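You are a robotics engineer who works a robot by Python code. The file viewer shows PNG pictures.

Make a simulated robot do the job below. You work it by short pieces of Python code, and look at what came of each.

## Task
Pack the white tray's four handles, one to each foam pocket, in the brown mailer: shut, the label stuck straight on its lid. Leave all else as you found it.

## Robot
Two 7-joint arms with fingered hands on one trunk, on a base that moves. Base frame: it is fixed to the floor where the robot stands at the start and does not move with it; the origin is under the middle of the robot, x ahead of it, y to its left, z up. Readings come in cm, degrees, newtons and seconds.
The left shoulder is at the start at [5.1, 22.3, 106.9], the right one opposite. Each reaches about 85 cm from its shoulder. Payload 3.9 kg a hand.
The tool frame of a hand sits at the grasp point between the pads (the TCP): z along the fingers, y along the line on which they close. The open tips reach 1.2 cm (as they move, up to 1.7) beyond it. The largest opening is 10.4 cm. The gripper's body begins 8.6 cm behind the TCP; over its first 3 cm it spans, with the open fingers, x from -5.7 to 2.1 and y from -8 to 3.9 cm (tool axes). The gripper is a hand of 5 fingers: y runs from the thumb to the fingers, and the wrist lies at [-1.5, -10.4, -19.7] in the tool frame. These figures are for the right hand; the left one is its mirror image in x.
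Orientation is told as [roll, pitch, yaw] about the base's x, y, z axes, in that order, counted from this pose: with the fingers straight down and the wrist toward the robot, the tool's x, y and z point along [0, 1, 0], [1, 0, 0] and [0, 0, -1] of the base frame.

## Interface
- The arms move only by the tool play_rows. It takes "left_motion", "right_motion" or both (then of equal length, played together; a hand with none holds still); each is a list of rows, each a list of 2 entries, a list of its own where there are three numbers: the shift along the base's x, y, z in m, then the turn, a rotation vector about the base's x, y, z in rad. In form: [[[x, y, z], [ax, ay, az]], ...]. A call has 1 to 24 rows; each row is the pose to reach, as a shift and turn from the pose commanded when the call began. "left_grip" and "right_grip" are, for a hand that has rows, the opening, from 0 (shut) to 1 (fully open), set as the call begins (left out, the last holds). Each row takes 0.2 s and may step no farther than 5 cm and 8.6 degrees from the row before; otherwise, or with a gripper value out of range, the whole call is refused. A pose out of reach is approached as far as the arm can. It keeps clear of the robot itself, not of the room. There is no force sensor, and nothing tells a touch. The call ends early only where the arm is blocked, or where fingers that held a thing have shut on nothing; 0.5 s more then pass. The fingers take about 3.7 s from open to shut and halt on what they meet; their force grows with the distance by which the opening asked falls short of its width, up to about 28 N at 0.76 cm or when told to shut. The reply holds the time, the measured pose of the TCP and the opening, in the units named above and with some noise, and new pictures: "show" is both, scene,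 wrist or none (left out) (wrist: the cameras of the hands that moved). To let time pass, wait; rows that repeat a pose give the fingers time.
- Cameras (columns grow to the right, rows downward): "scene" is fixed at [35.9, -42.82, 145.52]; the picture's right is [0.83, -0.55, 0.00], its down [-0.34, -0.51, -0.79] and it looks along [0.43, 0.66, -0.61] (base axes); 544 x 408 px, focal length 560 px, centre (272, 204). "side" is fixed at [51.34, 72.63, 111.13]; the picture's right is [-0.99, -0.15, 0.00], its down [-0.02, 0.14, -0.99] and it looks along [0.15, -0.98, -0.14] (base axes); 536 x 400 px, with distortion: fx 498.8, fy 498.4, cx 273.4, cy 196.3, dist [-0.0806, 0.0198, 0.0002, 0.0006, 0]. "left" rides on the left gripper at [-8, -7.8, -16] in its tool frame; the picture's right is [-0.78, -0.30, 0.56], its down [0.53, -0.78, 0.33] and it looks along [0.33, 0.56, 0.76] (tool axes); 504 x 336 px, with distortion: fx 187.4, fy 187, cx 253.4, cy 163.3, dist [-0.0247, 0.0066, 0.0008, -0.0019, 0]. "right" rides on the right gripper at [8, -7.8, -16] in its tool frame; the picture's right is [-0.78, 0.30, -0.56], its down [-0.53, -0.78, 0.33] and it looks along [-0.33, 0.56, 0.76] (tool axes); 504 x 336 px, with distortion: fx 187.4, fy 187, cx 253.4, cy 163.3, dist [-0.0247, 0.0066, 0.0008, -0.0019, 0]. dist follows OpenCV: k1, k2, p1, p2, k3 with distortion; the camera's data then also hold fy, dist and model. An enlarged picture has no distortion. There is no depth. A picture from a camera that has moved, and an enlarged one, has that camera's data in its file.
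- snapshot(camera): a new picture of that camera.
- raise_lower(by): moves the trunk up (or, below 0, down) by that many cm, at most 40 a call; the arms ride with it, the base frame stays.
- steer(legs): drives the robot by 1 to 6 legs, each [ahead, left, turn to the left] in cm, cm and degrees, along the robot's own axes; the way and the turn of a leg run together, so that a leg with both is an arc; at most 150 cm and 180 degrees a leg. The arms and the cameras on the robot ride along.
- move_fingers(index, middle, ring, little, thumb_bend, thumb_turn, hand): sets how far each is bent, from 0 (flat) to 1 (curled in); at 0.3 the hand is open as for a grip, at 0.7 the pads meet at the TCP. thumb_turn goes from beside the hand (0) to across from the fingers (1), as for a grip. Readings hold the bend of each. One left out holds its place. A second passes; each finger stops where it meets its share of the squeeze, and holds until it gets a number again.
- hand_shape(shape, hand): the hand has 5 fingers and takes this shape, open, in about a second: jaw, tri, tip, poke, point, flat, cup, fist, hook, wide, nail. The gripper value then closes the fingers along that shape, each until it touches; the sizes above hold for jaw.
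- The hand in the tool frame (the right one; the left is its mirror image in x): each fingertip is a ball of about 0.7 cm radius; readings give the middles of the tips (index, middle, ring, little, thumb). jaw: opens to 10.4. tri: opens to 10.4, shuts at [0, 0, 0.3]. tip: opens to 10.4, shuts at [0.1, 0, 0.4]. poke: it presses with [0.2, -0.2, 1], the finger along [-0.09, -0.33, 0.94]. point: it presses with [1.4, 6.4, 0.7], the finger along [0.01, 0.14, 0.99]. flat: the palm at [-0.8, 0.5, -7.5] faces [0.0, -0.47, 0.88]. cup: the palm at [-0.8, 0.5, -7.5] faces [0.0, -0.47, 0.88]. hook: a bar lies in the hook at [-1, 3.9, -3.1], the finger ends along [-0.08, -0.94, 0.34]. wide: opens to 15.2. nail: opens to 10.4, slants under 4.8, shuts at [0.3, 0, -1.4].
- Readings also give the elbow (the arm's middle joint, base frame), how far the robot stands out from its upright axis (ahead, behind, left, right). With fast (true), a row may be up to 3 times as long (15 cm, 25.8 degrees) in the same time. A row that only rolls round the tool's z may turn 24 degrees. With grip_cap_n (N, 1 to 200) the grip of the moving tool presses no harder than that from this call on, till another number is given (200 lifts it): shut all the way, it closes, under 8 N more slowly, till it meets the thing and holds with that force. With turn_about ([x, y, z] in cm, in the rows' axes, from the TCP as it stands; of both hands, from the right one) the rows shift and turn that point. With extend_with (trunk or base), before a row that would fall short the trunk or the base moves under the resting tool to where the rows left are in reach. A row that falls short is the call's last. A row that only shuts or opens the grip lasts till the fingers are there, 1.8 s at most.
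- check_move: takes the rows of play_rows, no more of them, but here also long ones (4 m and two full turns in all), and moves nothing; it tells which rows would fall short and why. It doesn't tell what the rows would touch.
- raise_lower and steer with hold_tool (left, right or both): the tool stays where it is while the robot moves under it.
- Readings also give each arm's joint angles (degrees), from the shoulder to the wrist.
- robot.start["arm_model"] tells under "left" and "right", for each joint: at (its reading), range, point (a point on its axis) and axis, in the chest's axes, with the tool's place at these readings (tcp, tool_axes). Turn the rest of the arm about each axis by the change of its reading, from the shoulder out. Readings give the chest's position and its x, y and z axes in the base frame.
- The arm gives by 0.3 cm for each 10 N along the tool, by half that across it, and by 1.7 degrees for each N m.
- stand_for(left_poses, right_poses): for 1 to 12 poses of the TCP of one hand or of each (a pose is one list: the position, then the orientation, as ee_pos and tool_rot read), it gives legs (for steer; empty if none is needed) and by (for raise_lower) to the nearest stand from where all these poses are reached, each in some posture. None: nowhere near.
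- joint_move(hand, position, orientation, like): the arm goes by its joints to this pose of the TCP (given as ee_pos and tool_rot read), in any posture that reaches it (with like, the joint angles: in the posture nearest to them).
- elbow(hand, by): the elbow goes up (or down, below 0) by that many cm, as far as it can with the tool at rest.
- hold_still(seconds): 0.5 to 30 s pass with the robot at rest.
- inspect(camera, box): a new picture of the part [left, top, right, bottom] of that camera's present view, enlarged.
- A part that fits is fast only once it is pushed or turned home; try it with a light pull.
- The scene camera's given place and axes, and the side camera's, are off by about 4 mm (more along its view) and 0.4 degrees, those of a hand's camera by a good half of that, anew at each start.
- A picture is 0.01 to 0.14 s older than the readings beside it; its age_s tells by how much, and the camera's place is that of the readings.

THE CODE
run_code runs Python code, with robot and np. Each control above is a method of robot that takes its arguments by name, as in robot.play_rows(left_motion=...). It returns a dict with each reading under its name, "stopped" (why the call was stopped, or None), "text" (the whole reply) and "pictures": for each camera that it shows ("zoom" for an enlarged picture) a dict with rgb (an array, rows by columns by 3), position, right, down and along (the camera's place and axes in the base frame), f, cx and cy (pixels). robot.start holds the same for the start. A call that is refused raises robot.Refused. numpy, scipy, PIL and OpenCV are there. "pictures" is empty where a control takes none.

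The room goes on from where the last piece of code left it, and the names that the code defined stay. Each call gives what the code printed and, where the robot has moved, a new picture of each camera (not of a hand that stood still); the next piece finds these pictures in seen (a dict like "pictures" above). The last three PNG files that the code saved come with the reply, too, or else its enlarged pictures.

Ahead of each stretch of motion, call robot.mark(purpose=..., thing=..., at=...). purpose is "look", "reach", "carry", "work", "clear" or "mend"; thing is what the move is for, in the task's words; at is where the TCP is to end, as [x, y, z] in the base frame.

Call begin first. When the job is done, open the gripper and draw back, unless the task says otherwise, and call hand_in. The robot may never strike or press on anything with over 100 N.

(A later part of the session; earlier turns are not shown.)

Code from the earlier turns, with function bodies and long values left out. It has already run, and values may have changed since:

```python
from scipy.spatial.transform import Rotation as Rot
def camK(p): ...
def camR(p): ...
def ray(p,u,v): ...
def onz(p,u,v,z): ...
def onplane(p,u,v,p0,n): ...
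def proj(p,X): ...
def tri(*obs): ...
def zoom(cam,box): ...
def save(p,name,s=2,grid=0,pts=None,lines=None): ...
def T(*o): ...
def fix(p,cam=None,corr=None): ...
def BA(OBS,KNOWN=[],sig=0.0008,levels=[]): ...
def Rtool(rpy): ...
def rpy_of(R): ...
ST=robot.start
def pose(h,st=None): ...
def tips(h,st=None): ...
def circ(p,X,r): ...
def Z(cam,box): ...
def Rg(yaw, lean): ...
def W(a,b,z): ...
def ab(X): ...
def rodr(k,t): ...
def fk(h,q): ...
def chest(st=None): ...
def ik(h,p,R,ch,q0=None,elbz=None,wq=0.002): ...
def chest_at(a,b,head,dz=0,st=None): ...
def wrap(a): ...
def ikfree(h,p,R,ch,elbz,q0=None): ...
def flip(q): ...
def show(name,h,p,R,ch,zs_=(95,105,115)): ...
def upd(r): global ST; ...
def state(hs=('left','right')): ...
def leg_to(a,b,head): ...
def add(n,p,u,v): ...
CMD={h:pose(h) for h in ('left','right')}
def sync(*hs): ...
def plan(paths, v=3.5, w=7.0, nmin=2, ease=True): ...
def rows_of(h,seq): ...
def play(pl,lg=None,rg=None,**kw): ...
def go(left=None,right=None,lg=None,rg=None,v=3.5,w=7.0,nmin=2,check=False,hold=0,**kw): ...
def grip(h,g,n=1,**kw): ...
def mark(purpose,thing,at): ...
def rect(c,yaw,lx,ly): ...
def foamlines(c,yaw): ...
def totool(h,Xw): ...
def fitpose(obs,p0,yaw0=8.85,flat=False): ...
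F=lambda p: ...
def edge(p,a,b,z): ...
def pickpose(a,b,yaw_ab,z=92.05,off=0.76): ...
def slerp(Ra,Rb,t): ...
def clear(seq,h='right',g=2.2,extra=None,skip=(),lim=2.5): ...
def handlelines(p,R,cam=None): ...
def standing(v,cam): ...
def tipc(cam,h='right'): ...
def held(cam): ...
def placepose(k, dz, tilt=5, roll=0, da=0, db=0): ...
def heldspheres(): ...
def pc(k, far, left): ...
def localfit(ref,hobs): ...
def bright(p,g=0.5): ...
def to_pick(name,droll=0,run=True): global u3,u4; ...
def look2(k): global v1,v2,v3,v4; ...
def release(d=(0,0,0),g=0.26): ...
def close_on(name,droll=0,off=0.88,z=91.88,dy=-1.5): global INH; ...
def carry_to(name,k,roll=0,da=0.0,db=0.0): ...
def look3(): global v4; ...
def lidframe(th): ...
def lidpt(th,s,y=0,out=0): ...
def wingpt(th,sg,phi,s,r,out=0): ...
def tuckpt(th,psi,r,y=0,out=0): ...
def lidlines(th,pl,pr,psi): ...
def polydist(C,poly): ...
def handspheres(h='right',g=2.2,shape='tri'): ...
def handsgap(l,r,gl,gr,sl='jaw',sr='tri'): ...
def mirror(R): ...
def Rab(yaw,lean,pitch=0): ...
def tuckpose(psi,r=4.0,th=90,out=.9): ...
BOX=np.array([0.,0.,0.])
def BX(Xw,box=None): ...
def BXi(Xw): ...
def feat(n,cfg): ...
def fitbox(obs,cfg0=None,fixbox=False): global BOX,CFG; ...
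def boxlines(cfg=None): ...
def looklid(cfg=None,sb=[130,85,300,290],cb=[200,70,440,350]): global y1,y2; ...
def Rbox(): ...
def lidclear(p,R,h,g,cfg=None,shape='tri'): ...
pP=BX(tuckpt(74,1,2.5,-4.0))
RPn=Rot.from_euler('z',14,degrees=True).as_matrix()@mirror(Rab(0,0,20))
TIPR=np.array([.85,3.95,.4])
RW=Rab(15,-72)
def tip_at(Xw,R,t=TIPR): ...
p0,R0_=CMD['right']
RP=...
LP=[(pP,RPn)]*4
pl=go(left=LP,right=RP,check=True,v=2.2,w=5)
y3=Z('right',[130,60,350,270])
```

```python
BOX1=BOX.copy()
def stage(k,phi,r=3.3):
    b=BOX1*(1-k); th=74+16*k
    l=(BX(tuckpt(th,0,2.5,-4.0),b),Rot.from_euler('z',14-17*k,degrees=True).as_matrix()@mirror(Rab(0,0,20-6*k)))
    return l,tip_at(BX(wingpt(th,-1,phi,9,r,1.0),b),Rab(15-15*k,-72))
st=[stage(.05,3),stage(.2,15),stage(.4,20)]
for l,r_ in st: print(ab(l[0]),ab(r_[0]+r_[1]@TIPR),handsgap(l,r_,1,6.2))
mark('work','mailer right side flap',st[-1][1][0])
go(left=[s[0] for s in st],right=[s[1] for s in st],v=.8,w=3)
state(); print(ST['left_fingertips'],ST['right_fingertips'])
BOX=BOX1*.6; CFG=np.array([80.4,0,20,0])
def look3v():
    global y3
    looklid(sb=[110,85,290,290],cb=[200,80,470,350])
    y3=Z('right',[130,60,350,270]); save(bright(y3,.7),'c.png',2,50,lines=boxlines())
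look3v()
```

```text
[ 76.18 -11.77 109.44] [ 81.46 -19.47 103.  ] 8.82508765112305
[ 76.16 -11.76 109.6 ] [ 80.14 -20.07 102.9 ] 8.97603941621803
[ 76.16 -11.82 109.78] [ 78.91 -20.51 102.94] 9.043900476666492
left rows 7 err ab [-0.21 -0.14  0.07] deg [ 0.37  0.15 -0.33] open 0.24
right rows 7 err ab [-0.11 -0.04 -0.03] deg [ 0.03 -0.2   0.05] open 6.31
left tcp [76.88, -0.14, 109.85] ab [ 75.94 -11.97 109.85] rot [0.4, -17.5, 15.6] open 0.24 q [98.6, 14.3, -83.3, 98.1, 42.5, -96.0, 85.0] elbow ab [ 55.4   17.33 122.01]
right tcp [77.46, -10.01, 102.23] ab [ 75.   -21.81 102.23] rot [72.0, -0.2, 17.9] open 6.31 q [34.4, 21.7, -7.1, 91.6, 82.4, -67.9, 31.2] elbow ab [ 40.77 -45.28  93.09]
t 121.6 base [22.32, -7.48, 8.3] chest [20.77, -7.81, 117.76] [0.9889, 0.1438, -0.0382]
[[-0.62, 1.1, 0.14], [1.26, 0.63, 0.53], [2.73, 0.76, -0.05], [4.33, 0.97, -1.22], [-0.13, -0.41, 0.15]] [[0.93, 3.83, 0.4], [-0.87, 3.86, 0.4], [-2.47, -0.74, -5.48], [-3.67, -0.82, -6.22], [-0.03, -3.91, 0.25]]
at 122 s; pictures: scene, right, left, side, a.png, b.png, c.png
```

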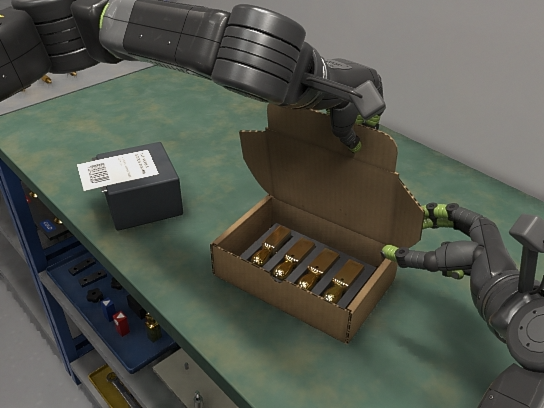

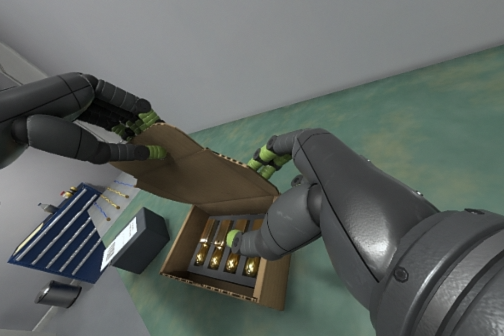

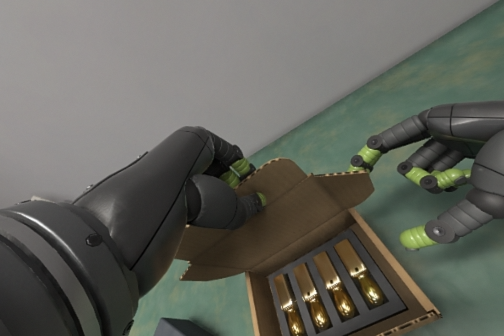

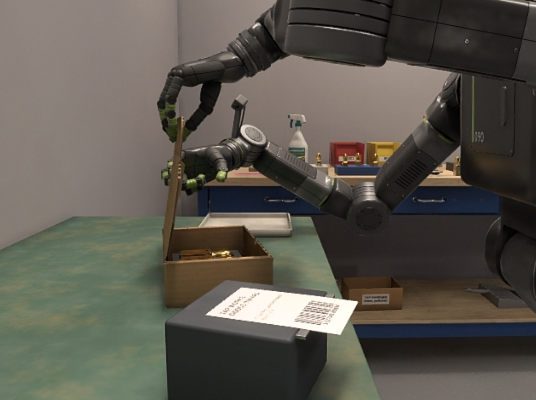

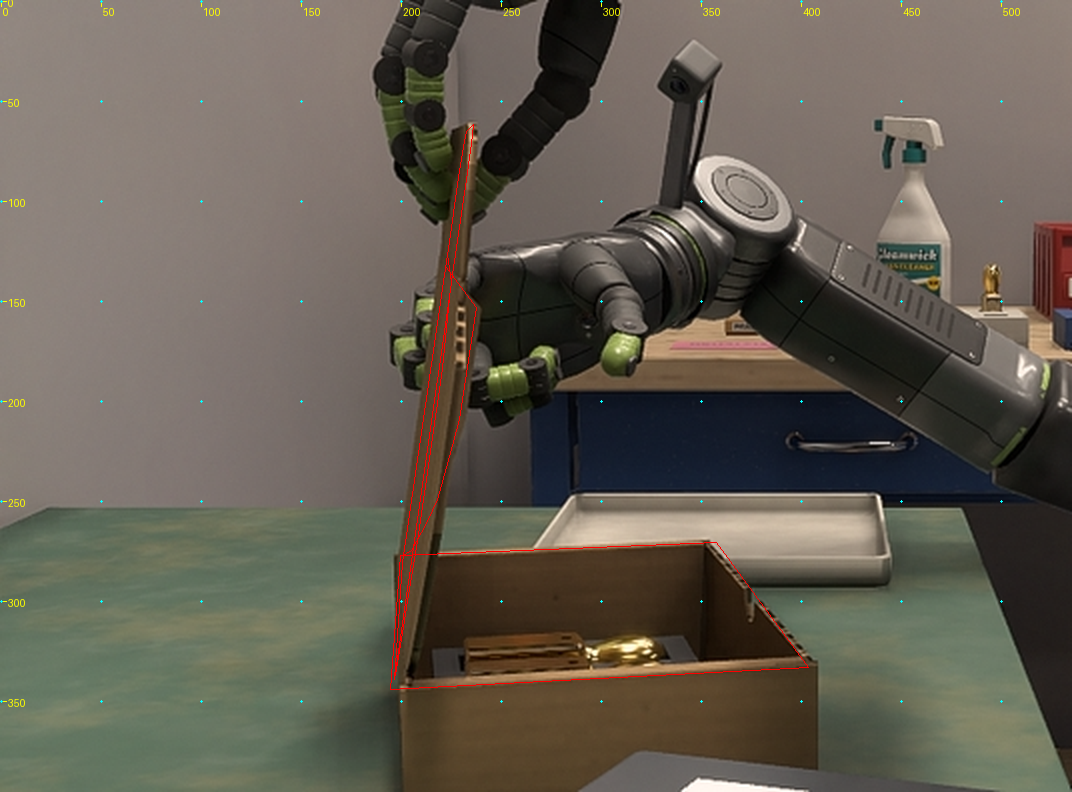

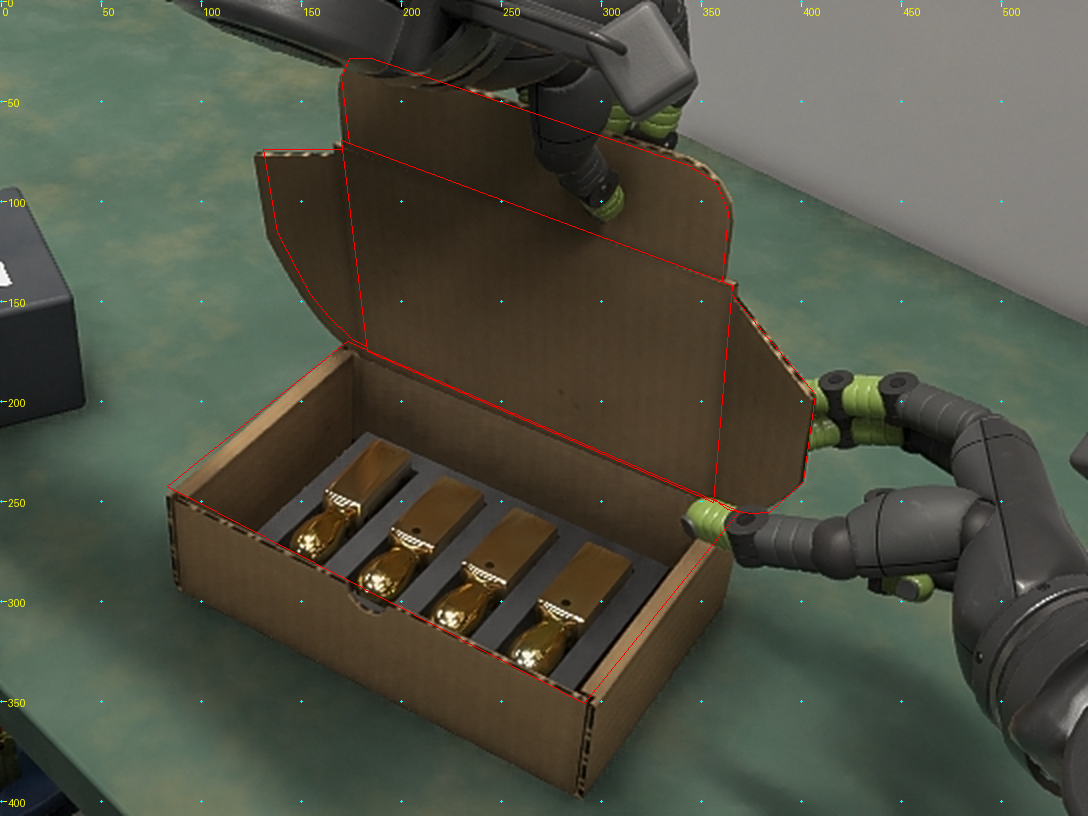

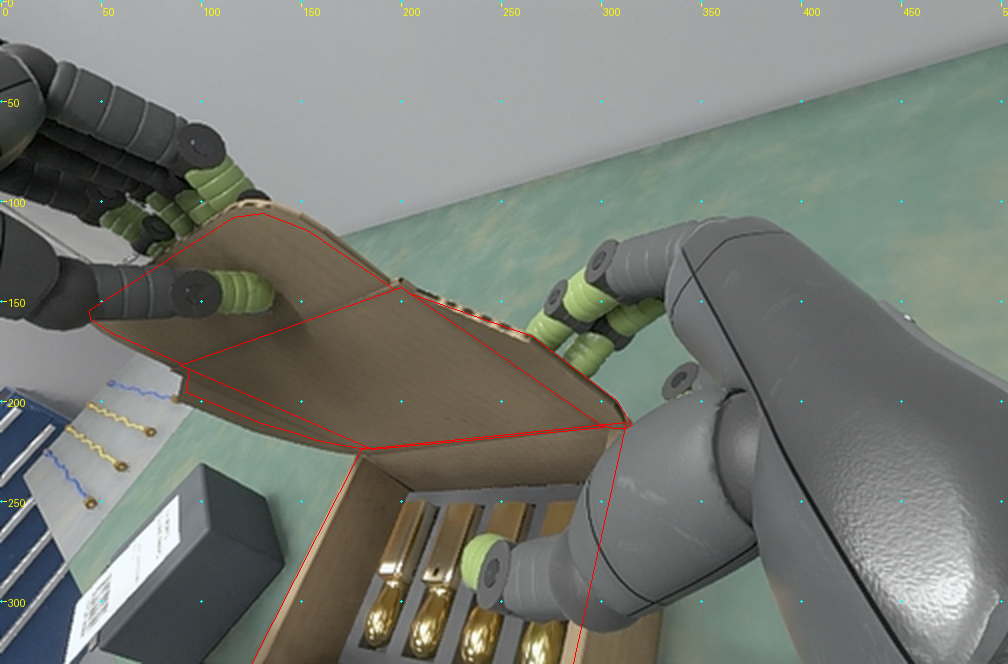

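```python
st=[stage(.7,24),stage(1,28),stage(1,45,3.5),stage(1,62,3.6)]
go(left=[s[0] for s in st],right=[s[1] for s in st],v=.9,w=3)
state(); print(ST['left_fingertips'],ST['right_fingertips'])
BOX=BOX1*0; CFG=np.array([90,0,62,0.])
look3v()
```

```text
left rows 9 err ab [-0.01  0.04  0.02] deg [ 0.38 -0.12 -0.15] open 0.24
right rows 9 err ab [-0.2  -0.02 -0.09] deg [-0.   -0.2  -0.05] open 6.23
left tcp [77.17, -0.72, 110.02] ab [ 76.14 -12.58 110.02] rot [0.4, -14.1, 5.6] open 0.24 q [97.8, 17.0, -80.7, 97.7, 47.0, -88.2, 75.1] elbow ab [ 55.1   18.95 121.36]
right tcp [71.77, -10.56, 102.33] ab [ 69.29 -21.48 102.33] rot [72.0, -0.2, 8.8] open 6.23 q [20.9, 23.9, -4.1, 113.2, 71.1, -61.9, 46.9] elbow ab [ 33.91 -46.1   89.87]
t 123.9 base [22.32, -7.48, 8.3] chest [20.75, -7.79, 117.86] [0.9889, 0.1438, -0.0379]
[[-0.62, 1.1, 0.14], [1.19, 0.49, 0.65], [2.79, 0.65, -0.05], [4.33, 0.97, -1.22], [-0.04, -0.43, 0.16]] [[0.81, 3.81, 0.38], [-0.78, 3.8, 0.39], [-2.47, -0.74, -5.48], [-3.67, -0.82, -6.22], [-0.03, -3.91, 0.25]]
at 124 s; pictures: scene, right, left, side, a.png, b.png, c.png
```

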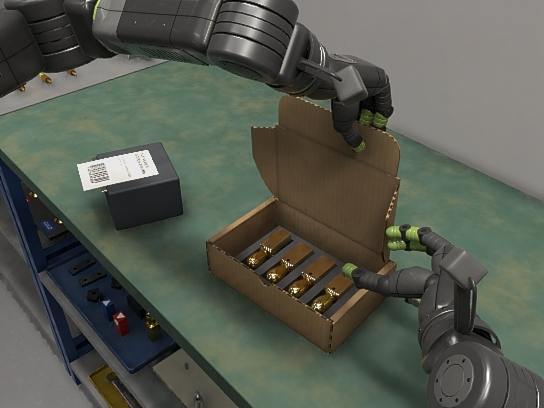

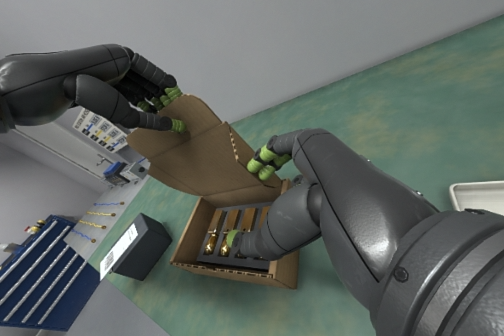

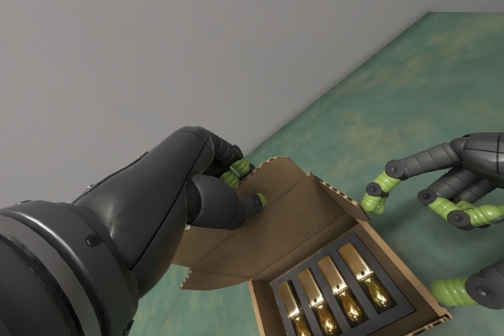

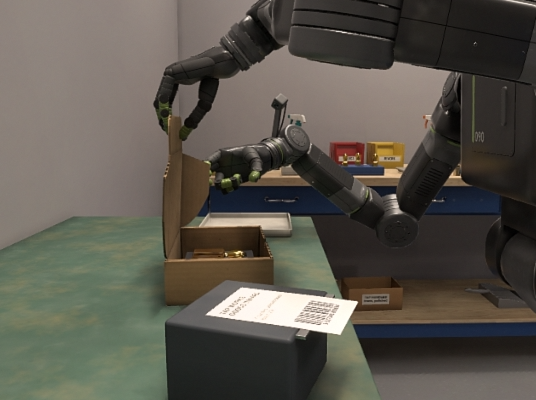

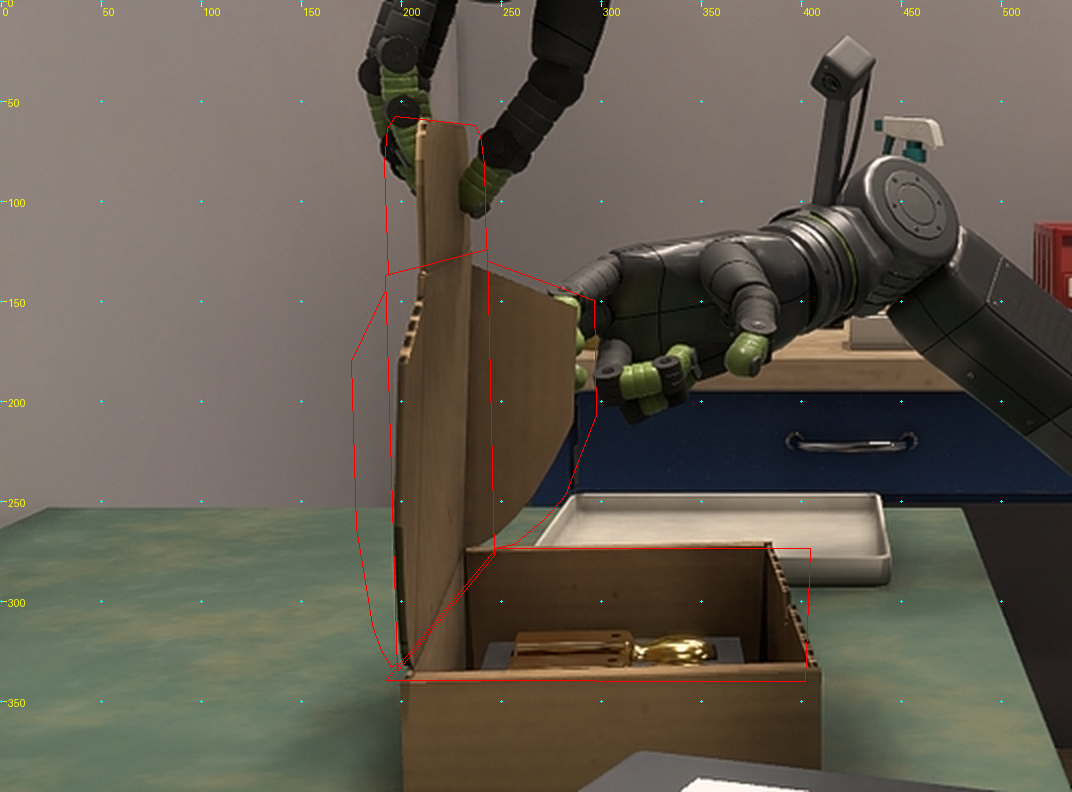

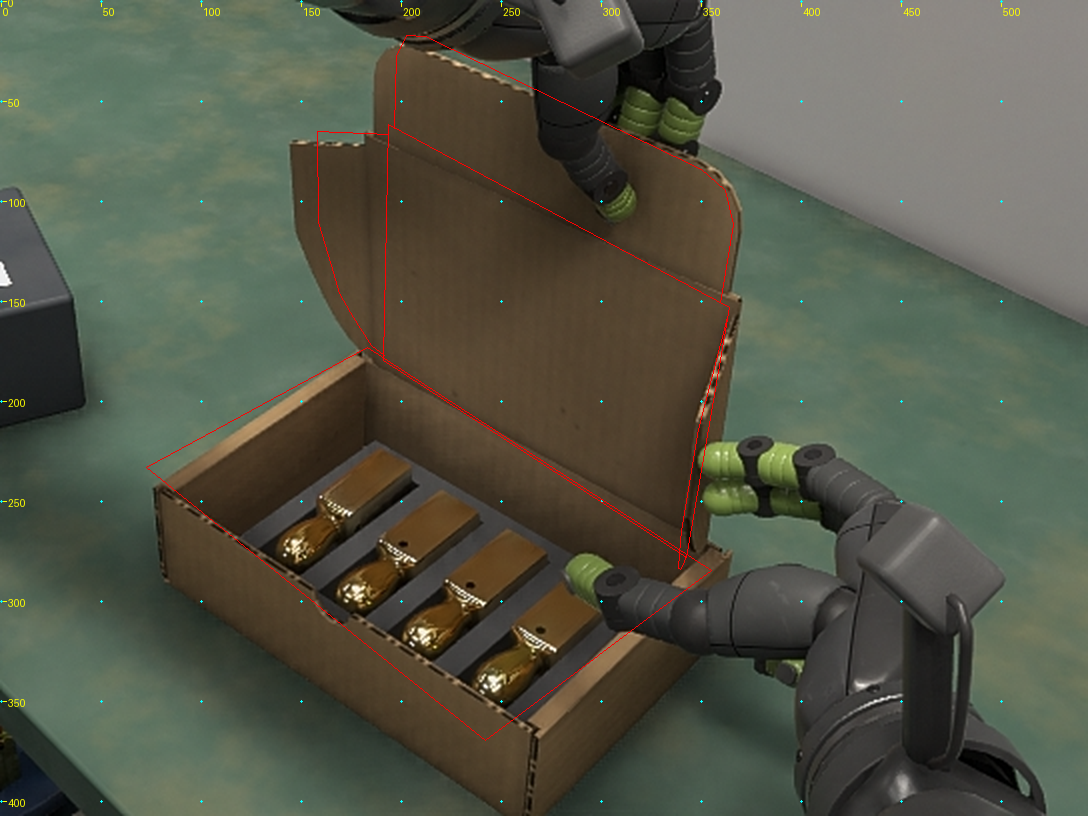

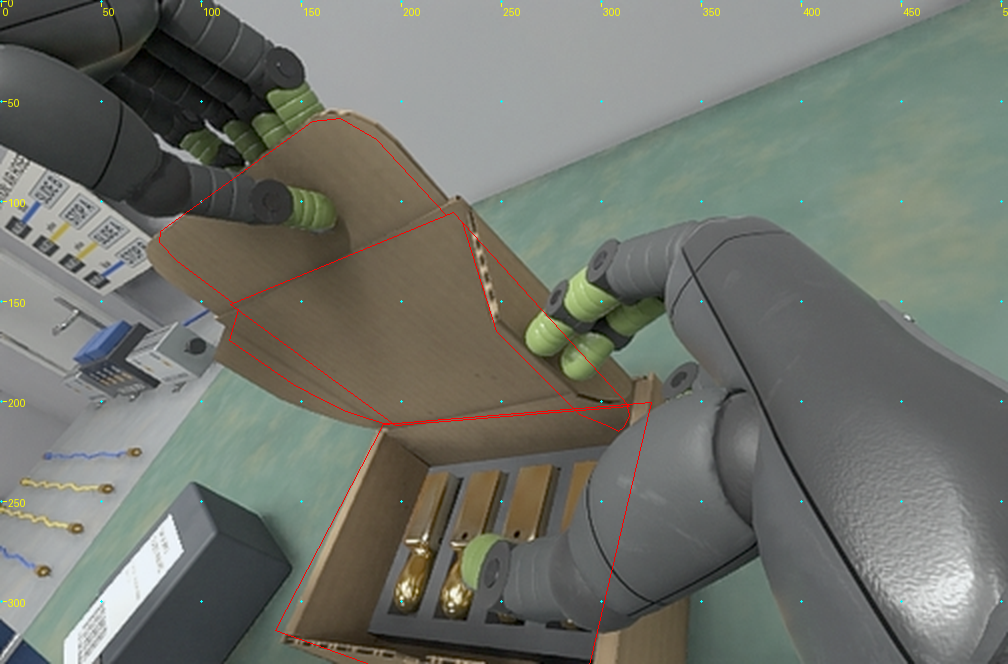

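```python
fitbox([('FLt',y2,153,488),('BLt',y2,358,351),('BRt',y2,733,553),('FRt',y2,538,735),('lidR',y2,740,298),('lidL',y2,366,133),('wLtip',y2,291,143),('wRtip',y2,699,418),('FLt',y1,821,669),('BLt',y1,402,682),('lidL',y1,423,270),('wRtip',y1,576,306),('wLtip',y1,403,362),('wRtip',y3,497,326),('lidR',y3,459,199)])
def wtip(phi,r=3.4,s=9,out=.95,th=None): return BX(wingpt(CFG[0] if th is None else th,-1,phi,s,r,out))
RP=[tip_at(wtip(f),Rab(y,-72)) for f,y in ((80,0),(100,-3),(120,-8),(140,-15))]
for (p,R),f in zip(RP,(80,100,120,140)): print(lidclear(p,R,'right',6.2,(CFG[0],0,f,0)),handsgap(CMD['left'],(p,R),.5,6.2))
go(right=RP,v=.9,w=3)
state(); print(ST['left_fingertips'],ST['right_fingertips'])
CFG[2]=140
look3v()
```

```text
box [ 0.55 -0.55  5.89] cfg [86.78  0.4  73.24  0.  ] res [0.09 0.05 0.16 0.05 0.02 0.05 0.05 0.09 0.05 0.06 0.16 0.1  0.04 0.11
 0.02]
{'lid': (2.66, 0), 'wL': (20.1, 0), 'wR': (0.03, 0), 'tuck': (4.83, 1)} 8.332923837345803
{'lid': (2.66, 0), 'wL': (18.99, 0), 'wR': (0.04, 0), 'tuck': (4.49, 1)} 7.594925822054528
{'lid': (2.26, 7), 'wL': (17.77, 0), 'wR': (0.05, 0), 'tuck': (4.15, 1)} 6.812490466966613
{'lid': (1.81, 7), 'wL': (16.57, 0), 'wR': (0.06, 0), 'tuck': (3.76, 2)} 6.081203271904714
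right rows 9 err ab [-0.27 -0.1   0.06] deg [-0.04  0.22  0.05] open 6.28
left tcp [77.18, -0.72, 110.04] ab [ 76.15 -12.59 110.04] rot [0.4, -14.2, 5.6] open 0.09 q [97.8, 17.0, -80.7, 97.6, 46.9, -88.1, 75.1] elbow ab [ 55.1   18.95 121.36]
right tcp [71.45, -5.17, 102.3] ab [ 69.8 -16.1 102.3] rot [71.9, 0.2, -6.1] open 6.28 q [17.6, 13.1, -11.8, 123.1, 37.0, -59.6, 67.9] elbow ab [ 33.34 -40.52  87.52]
t 126.1 base [22.32, -7.48, 8.3] chest [20.72, -7.77, 117.85] [0.9889, 0.1439, -0.0377]
[[-0.62, 1.1, 0.14], [1.2, 0.48, 0.59], [2.79, 0.65, -0.05], [4.33, 0.97, -1.22], [-0.04, -0.43, 0.16]] [[0.86, 3.92, 0.38], [-0.78, 3.8, 0.39], [-2.47, -0.74, -5.48], [-3.67, -0.82, -6.22], [-0.03, -3.91, 0.25]]
at 126 s; pictures: scene, right, side, a.png, b.png, c.png
```

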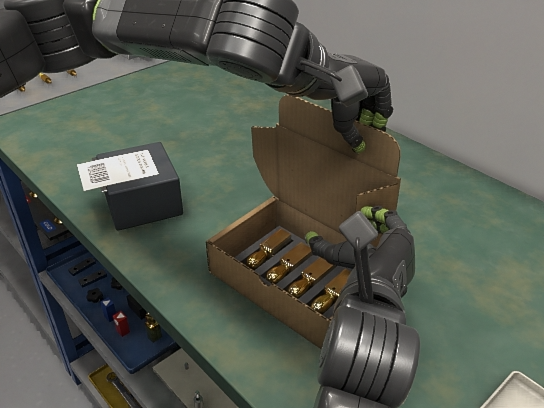

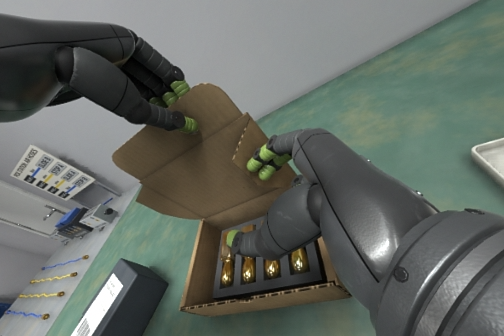

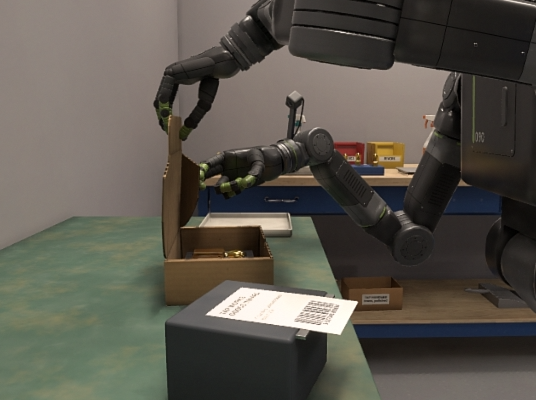

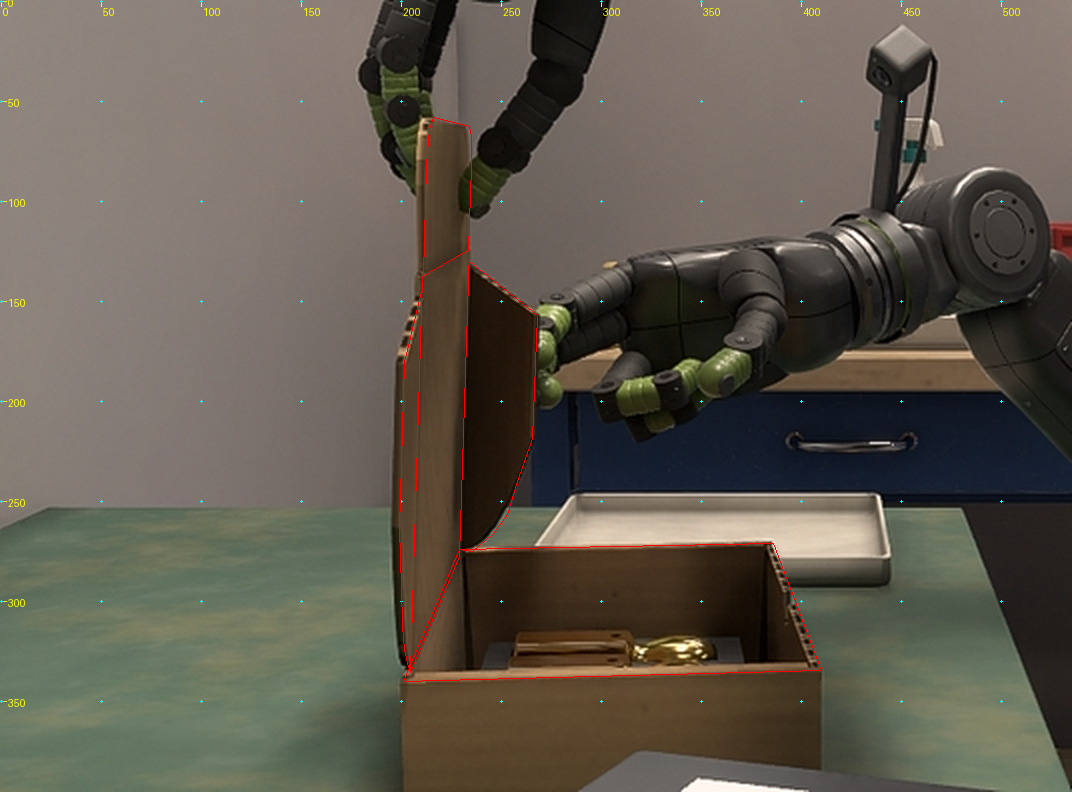

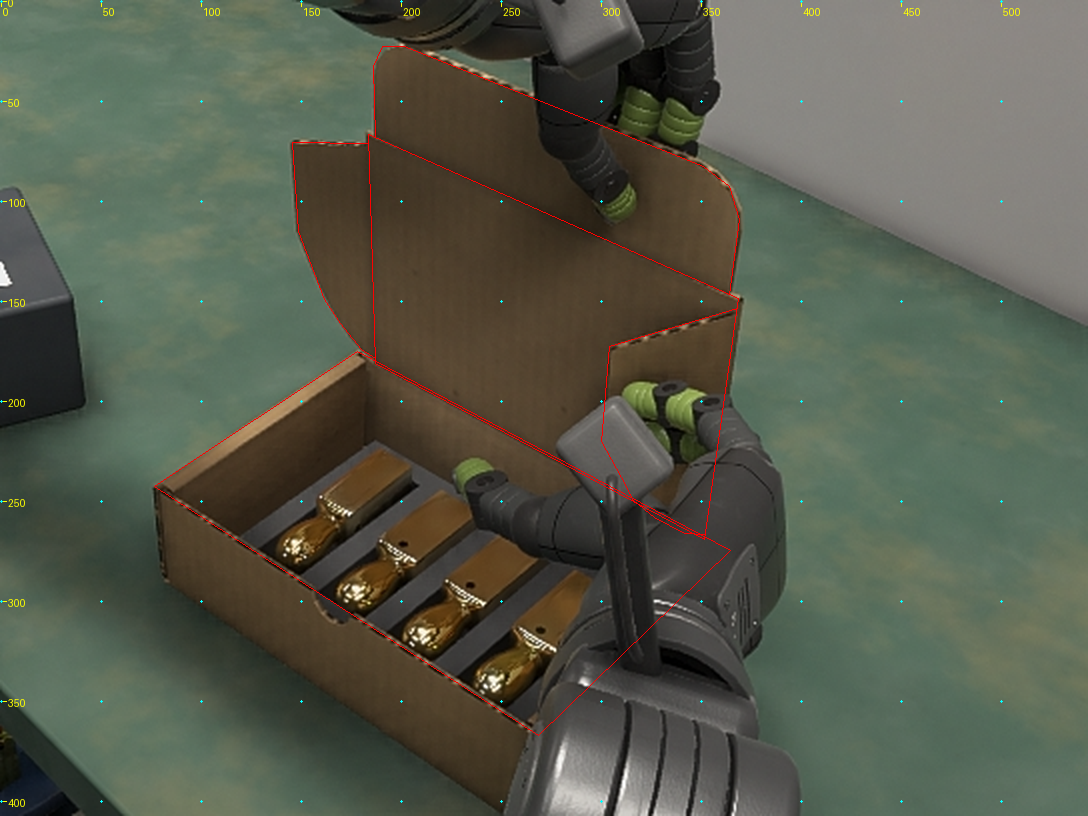

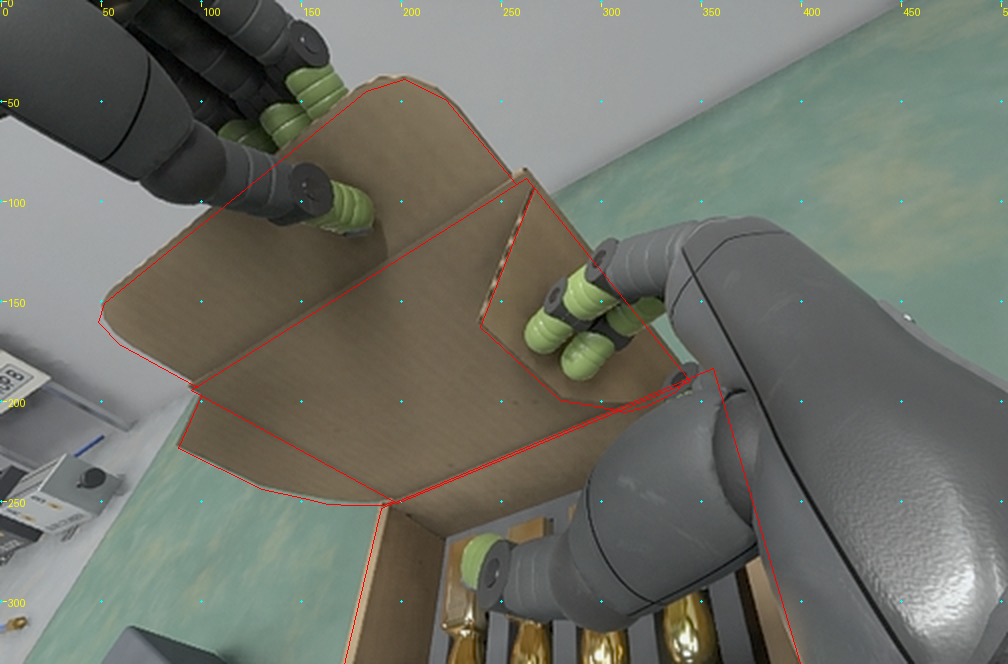

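```python
RP=[tip_at(wtip(f,r=r_),Rab(y,-72)) for f,y,r_ in ((120,-15,3.6),(100,-17,3.9),(78,-20,4.1))]
mark('clear','mailer right side flap',RP[-1][0])
go(right=RP,v=1.3,w=3)
CFG[2]=80
look3v()
```

```text
right rows 5 err ab [-0.18  0.1   0.07] deg [0.1  0.28 0.25] open 6.28
at 128 s; pictures: scene, right, side, a.png, b.png, c.png
```

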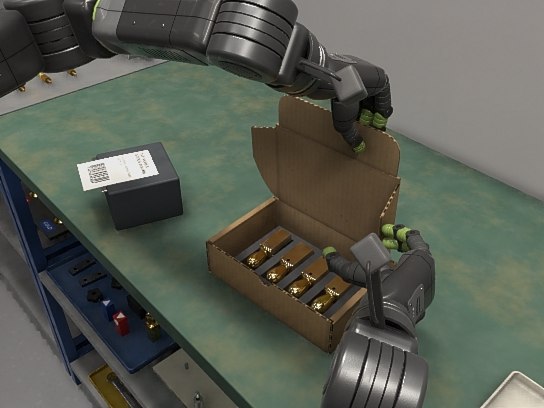

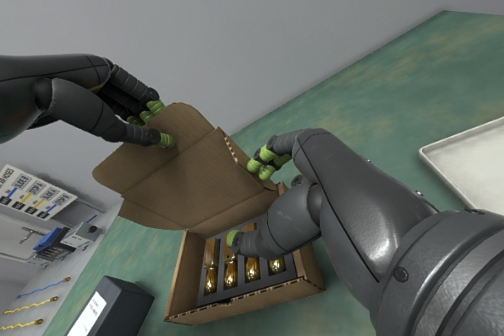

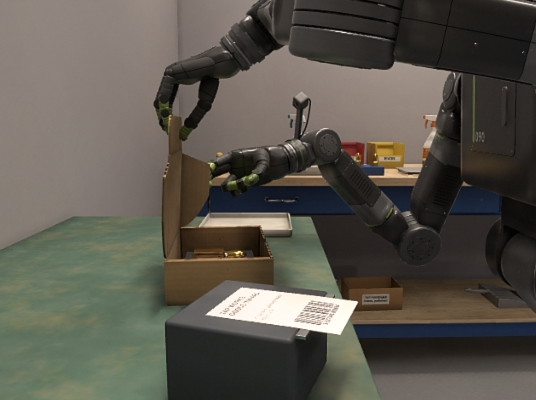

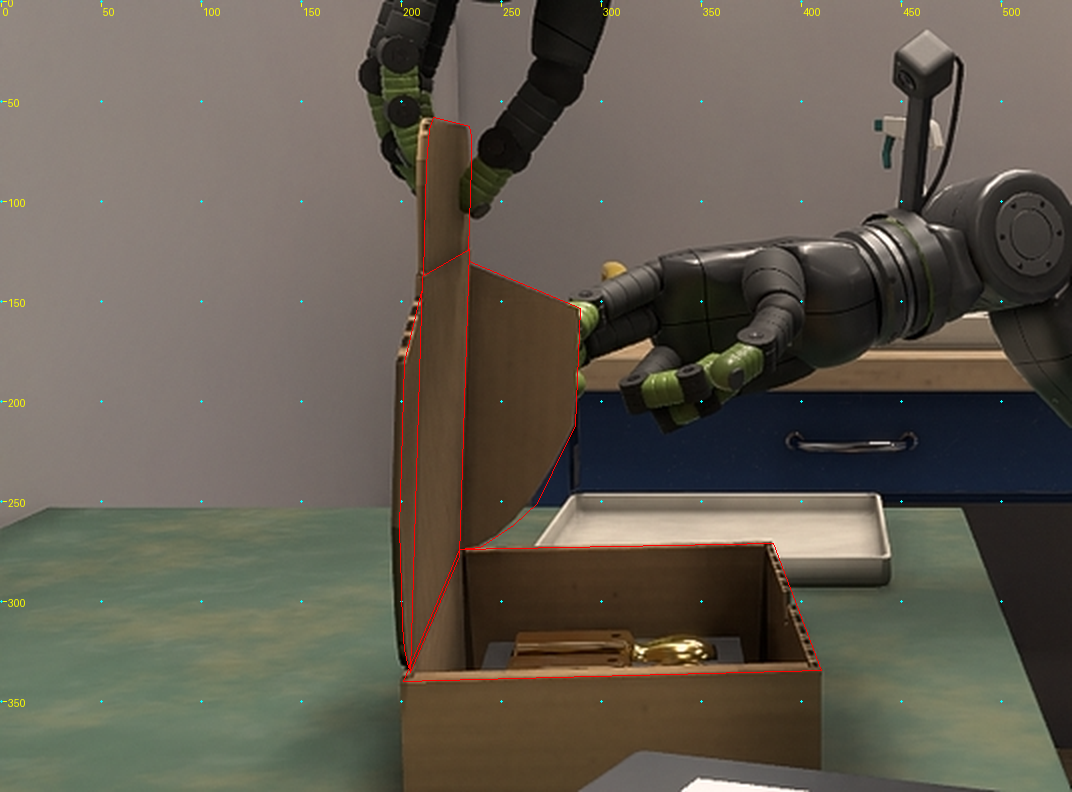

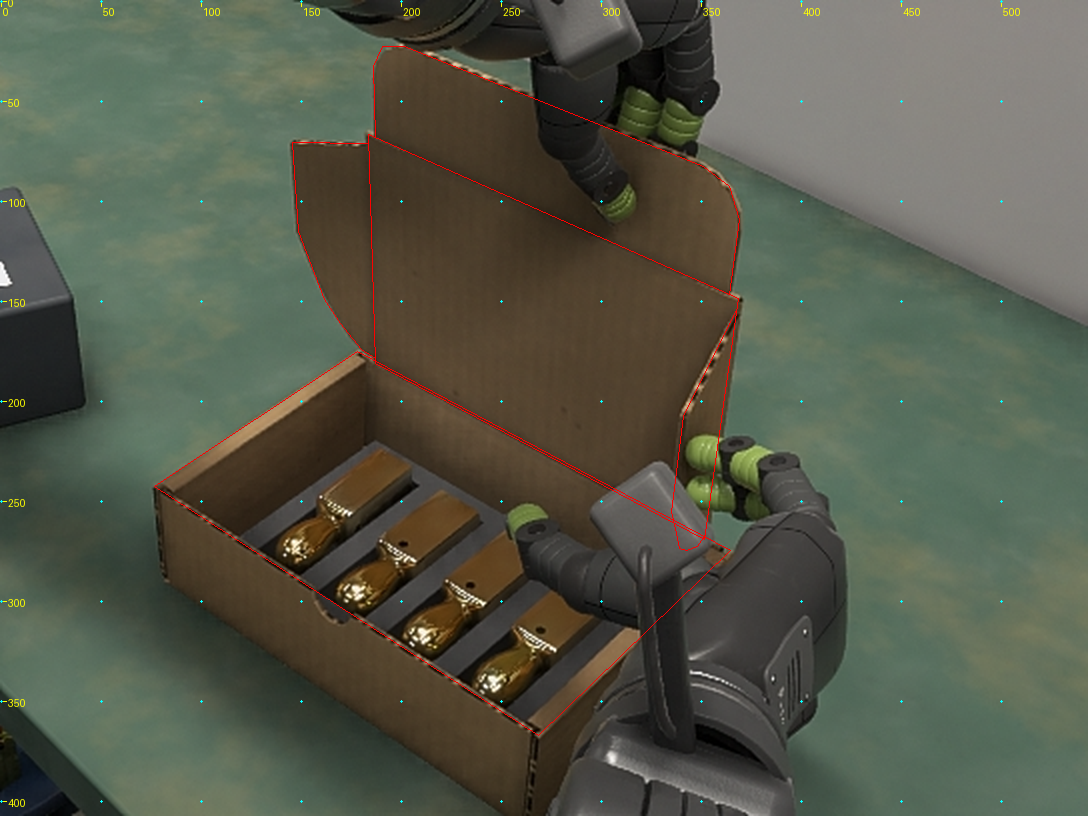

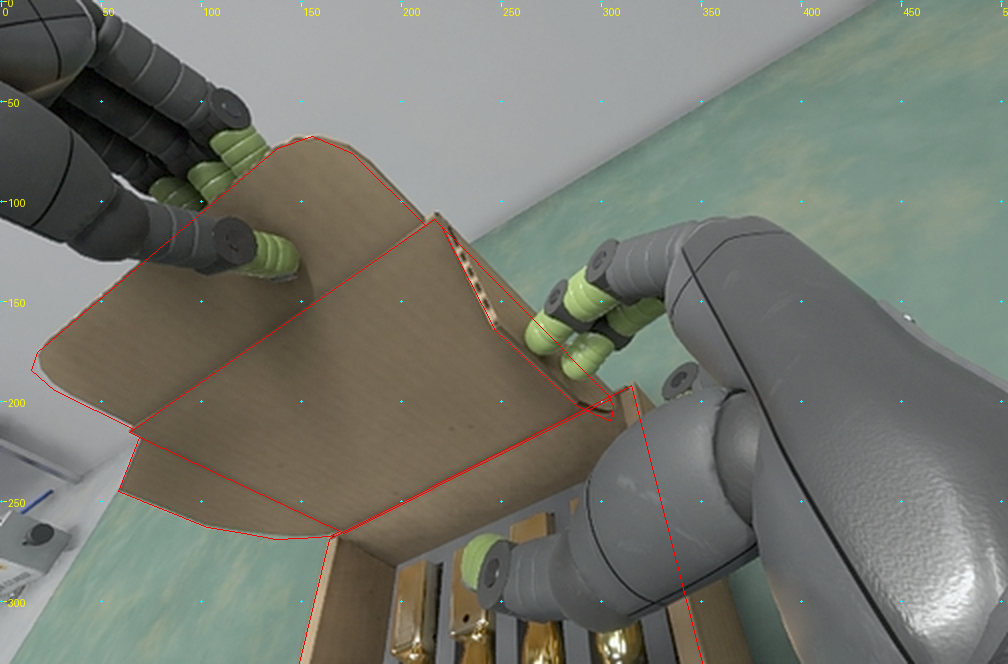

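```python
RP=[tip_at(wtip(f,r=r_),Rab(y,-72)) for f,y,r_ in ((62,-10,3.8),(45,0,3.5))]
go(right=RP,v=1.3,w=5)
CFG[2]=46
look3v()
```

```text
right rows 6 err ab [-0.34  0.06  0.  ] deg [0.1  0.1  0.25] open 6.28
at 129 s; pictures: scene, right, side, a.png, b.png, c.png
```

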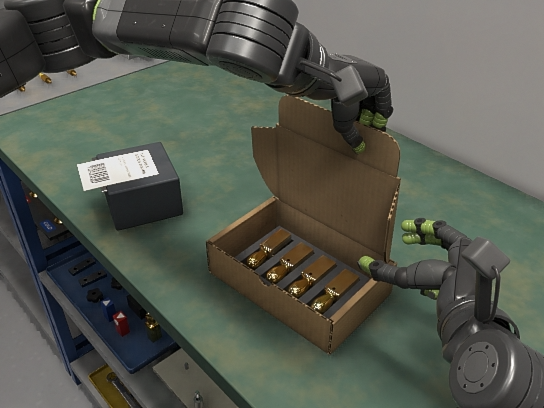

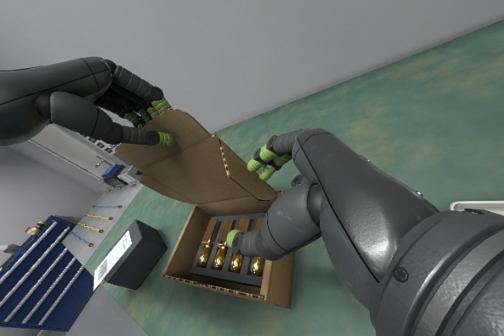

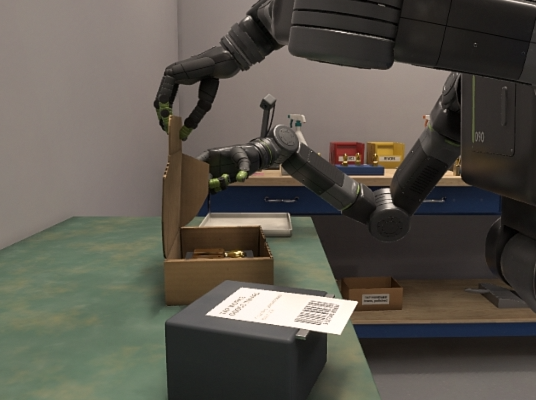

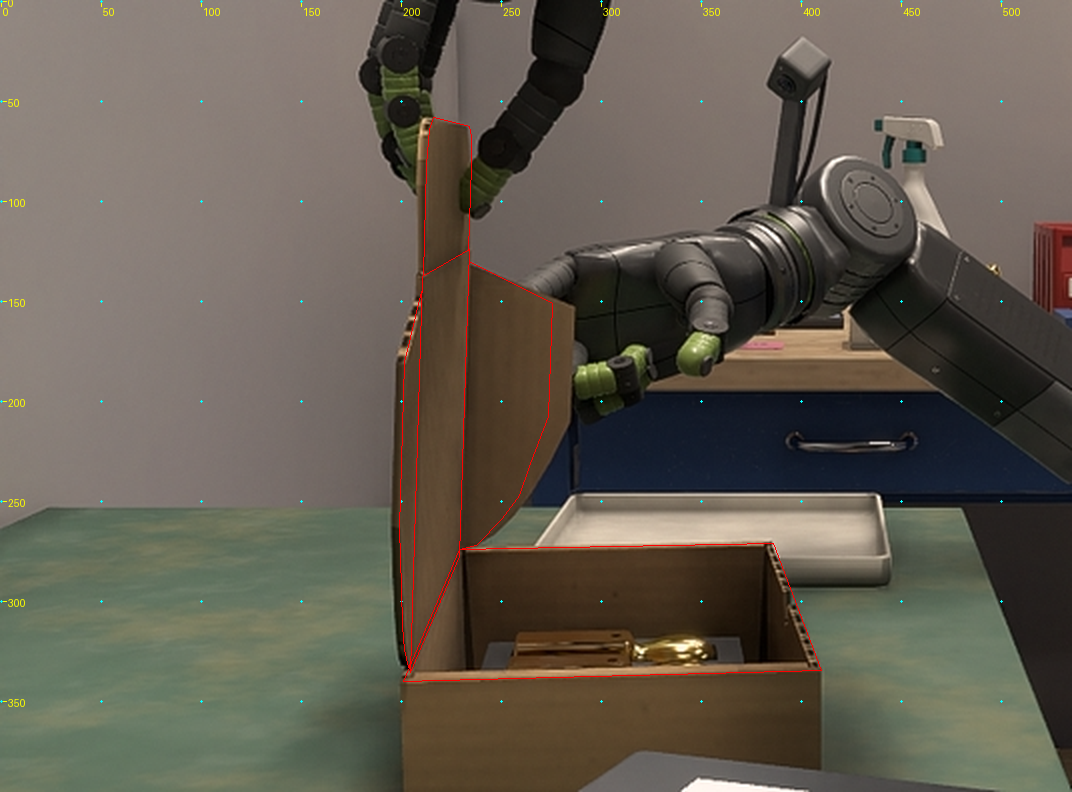

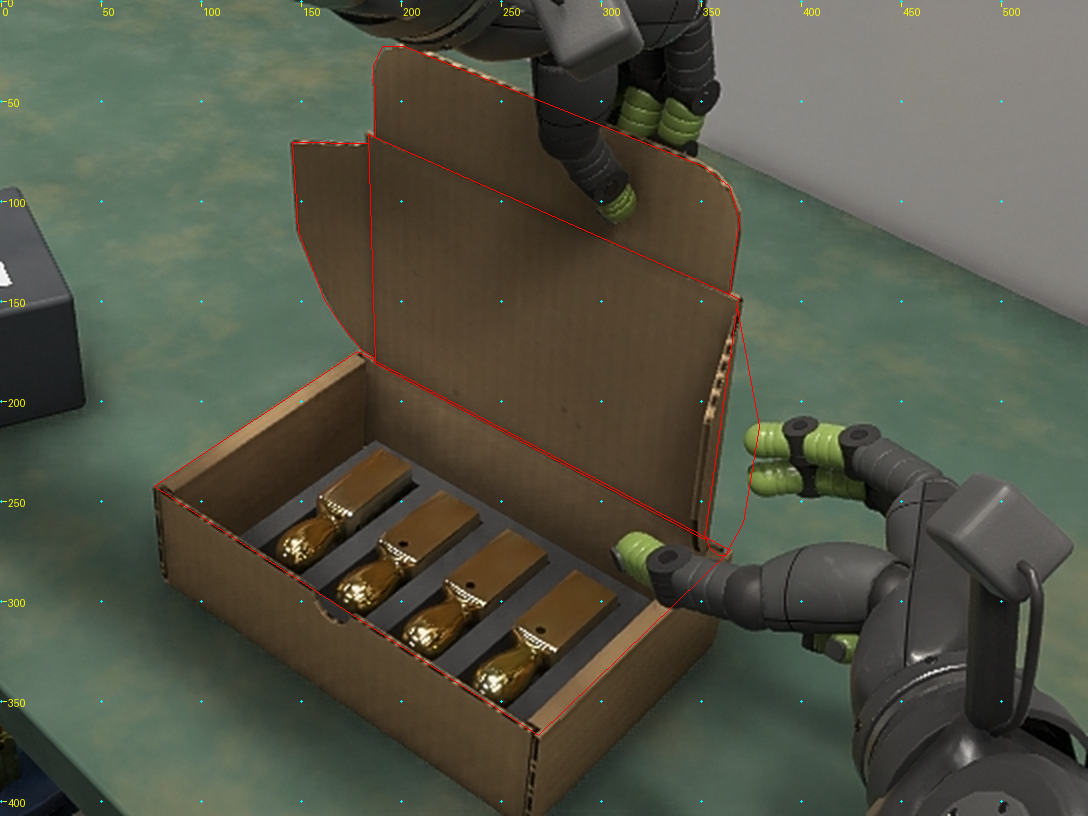

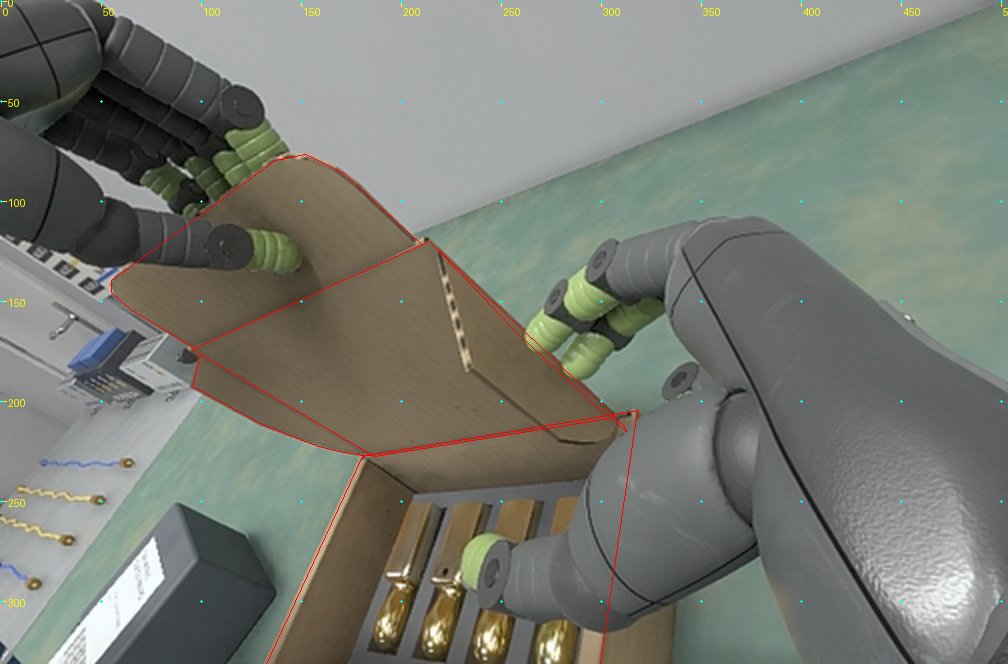

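```python
sync('right')
seq=((70,-5),(100,-12),(125,-20),(150,-28),(168,-33))
RP=[tip_at(wtip(f,r=3.6),Rab(y,-72)) for f,y in seq]
for (p,R),(f,y) in zip(RP,seq): print(lidclear(p,R,'right',6.2,(CFG[0],0,f,0)),handsgap(CMD['left'],(p,R),.5,6.2))
go(right=RP,check=True)
mark('work','mailer right side flap',RP[-1][0])
go(right=RP,v=1.2,w=4,hold=2)
state()
CFG[2]=168
look3v()
```

```text
{'lid': (2.84, 0), 'wL': (20.67, 0), 'wR': (0.02, 0), 'tuck': (5.04, 0)} 8.679238450698048
{'lid': (2.85, 0), 'wL': (18.98, 0), 'wR': (0.03, 0), 'tuck': (4.73, 1)} 7.624115787763523
{'lid': (2.62, 0), 'wL': (17.37, 0), 'wR': (0.05, 0), 'tuck': (4.32, 1)} 6.602458678185291
{'lid': (1.75, 0), 'wL': (14.71, 15), 'wR': (0.06, 0), 'tuck': (3.84, 2)} 5.716092805679182
{'lid': (0.8, 0), 'wL': (12.91, 15), 'wR': (0.07, 0), 'tuck': (3.31, 2)} 5.300710389740361
7 rows; every row is in reach
right fingertips at the last pose, as now bent (base frame): [[76.7, -3.2, 103.1], [76.3, -3.7, 101.5], [69.7, -7.4, 101.7], [69.2, -8.3, 100.7], [69.4, -0.3, 102.2]]
right rows 12 err ab [ 0.18 -0.01 -0.02] deg [-0.11 -0.17 -0.05] open 6.3
left tcp [77.16, -0.7, 110.03] ab [ 76.13 -12.56 110.03] rot [0.3, -14.2, 5.6] open 0.13 q [98.6, 17.0, -81.4, 97.5, 47.5, -87.6, 75.5] elbow ab [ 55.14  18.93 121.56]
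right tcp [72.86, -2.17, 102.29] ab [ 71.66 -13.35 102.29] rot [72.0, -0.2, -24.2] open 6.3 q [17.2, 5.4, -24.0, 125.3, -0.4, -61.5, 90.2] elbow ab [ 33.03 -35.53  86.55]
t 132.7 base [22.32, -7.48, 8.3] chest [20.73, -7.68, 117.79] [0.9889, 0.1439, -0.038]
at 133 s; pictures: scene, right, side, a.png, b.png, c.png
```

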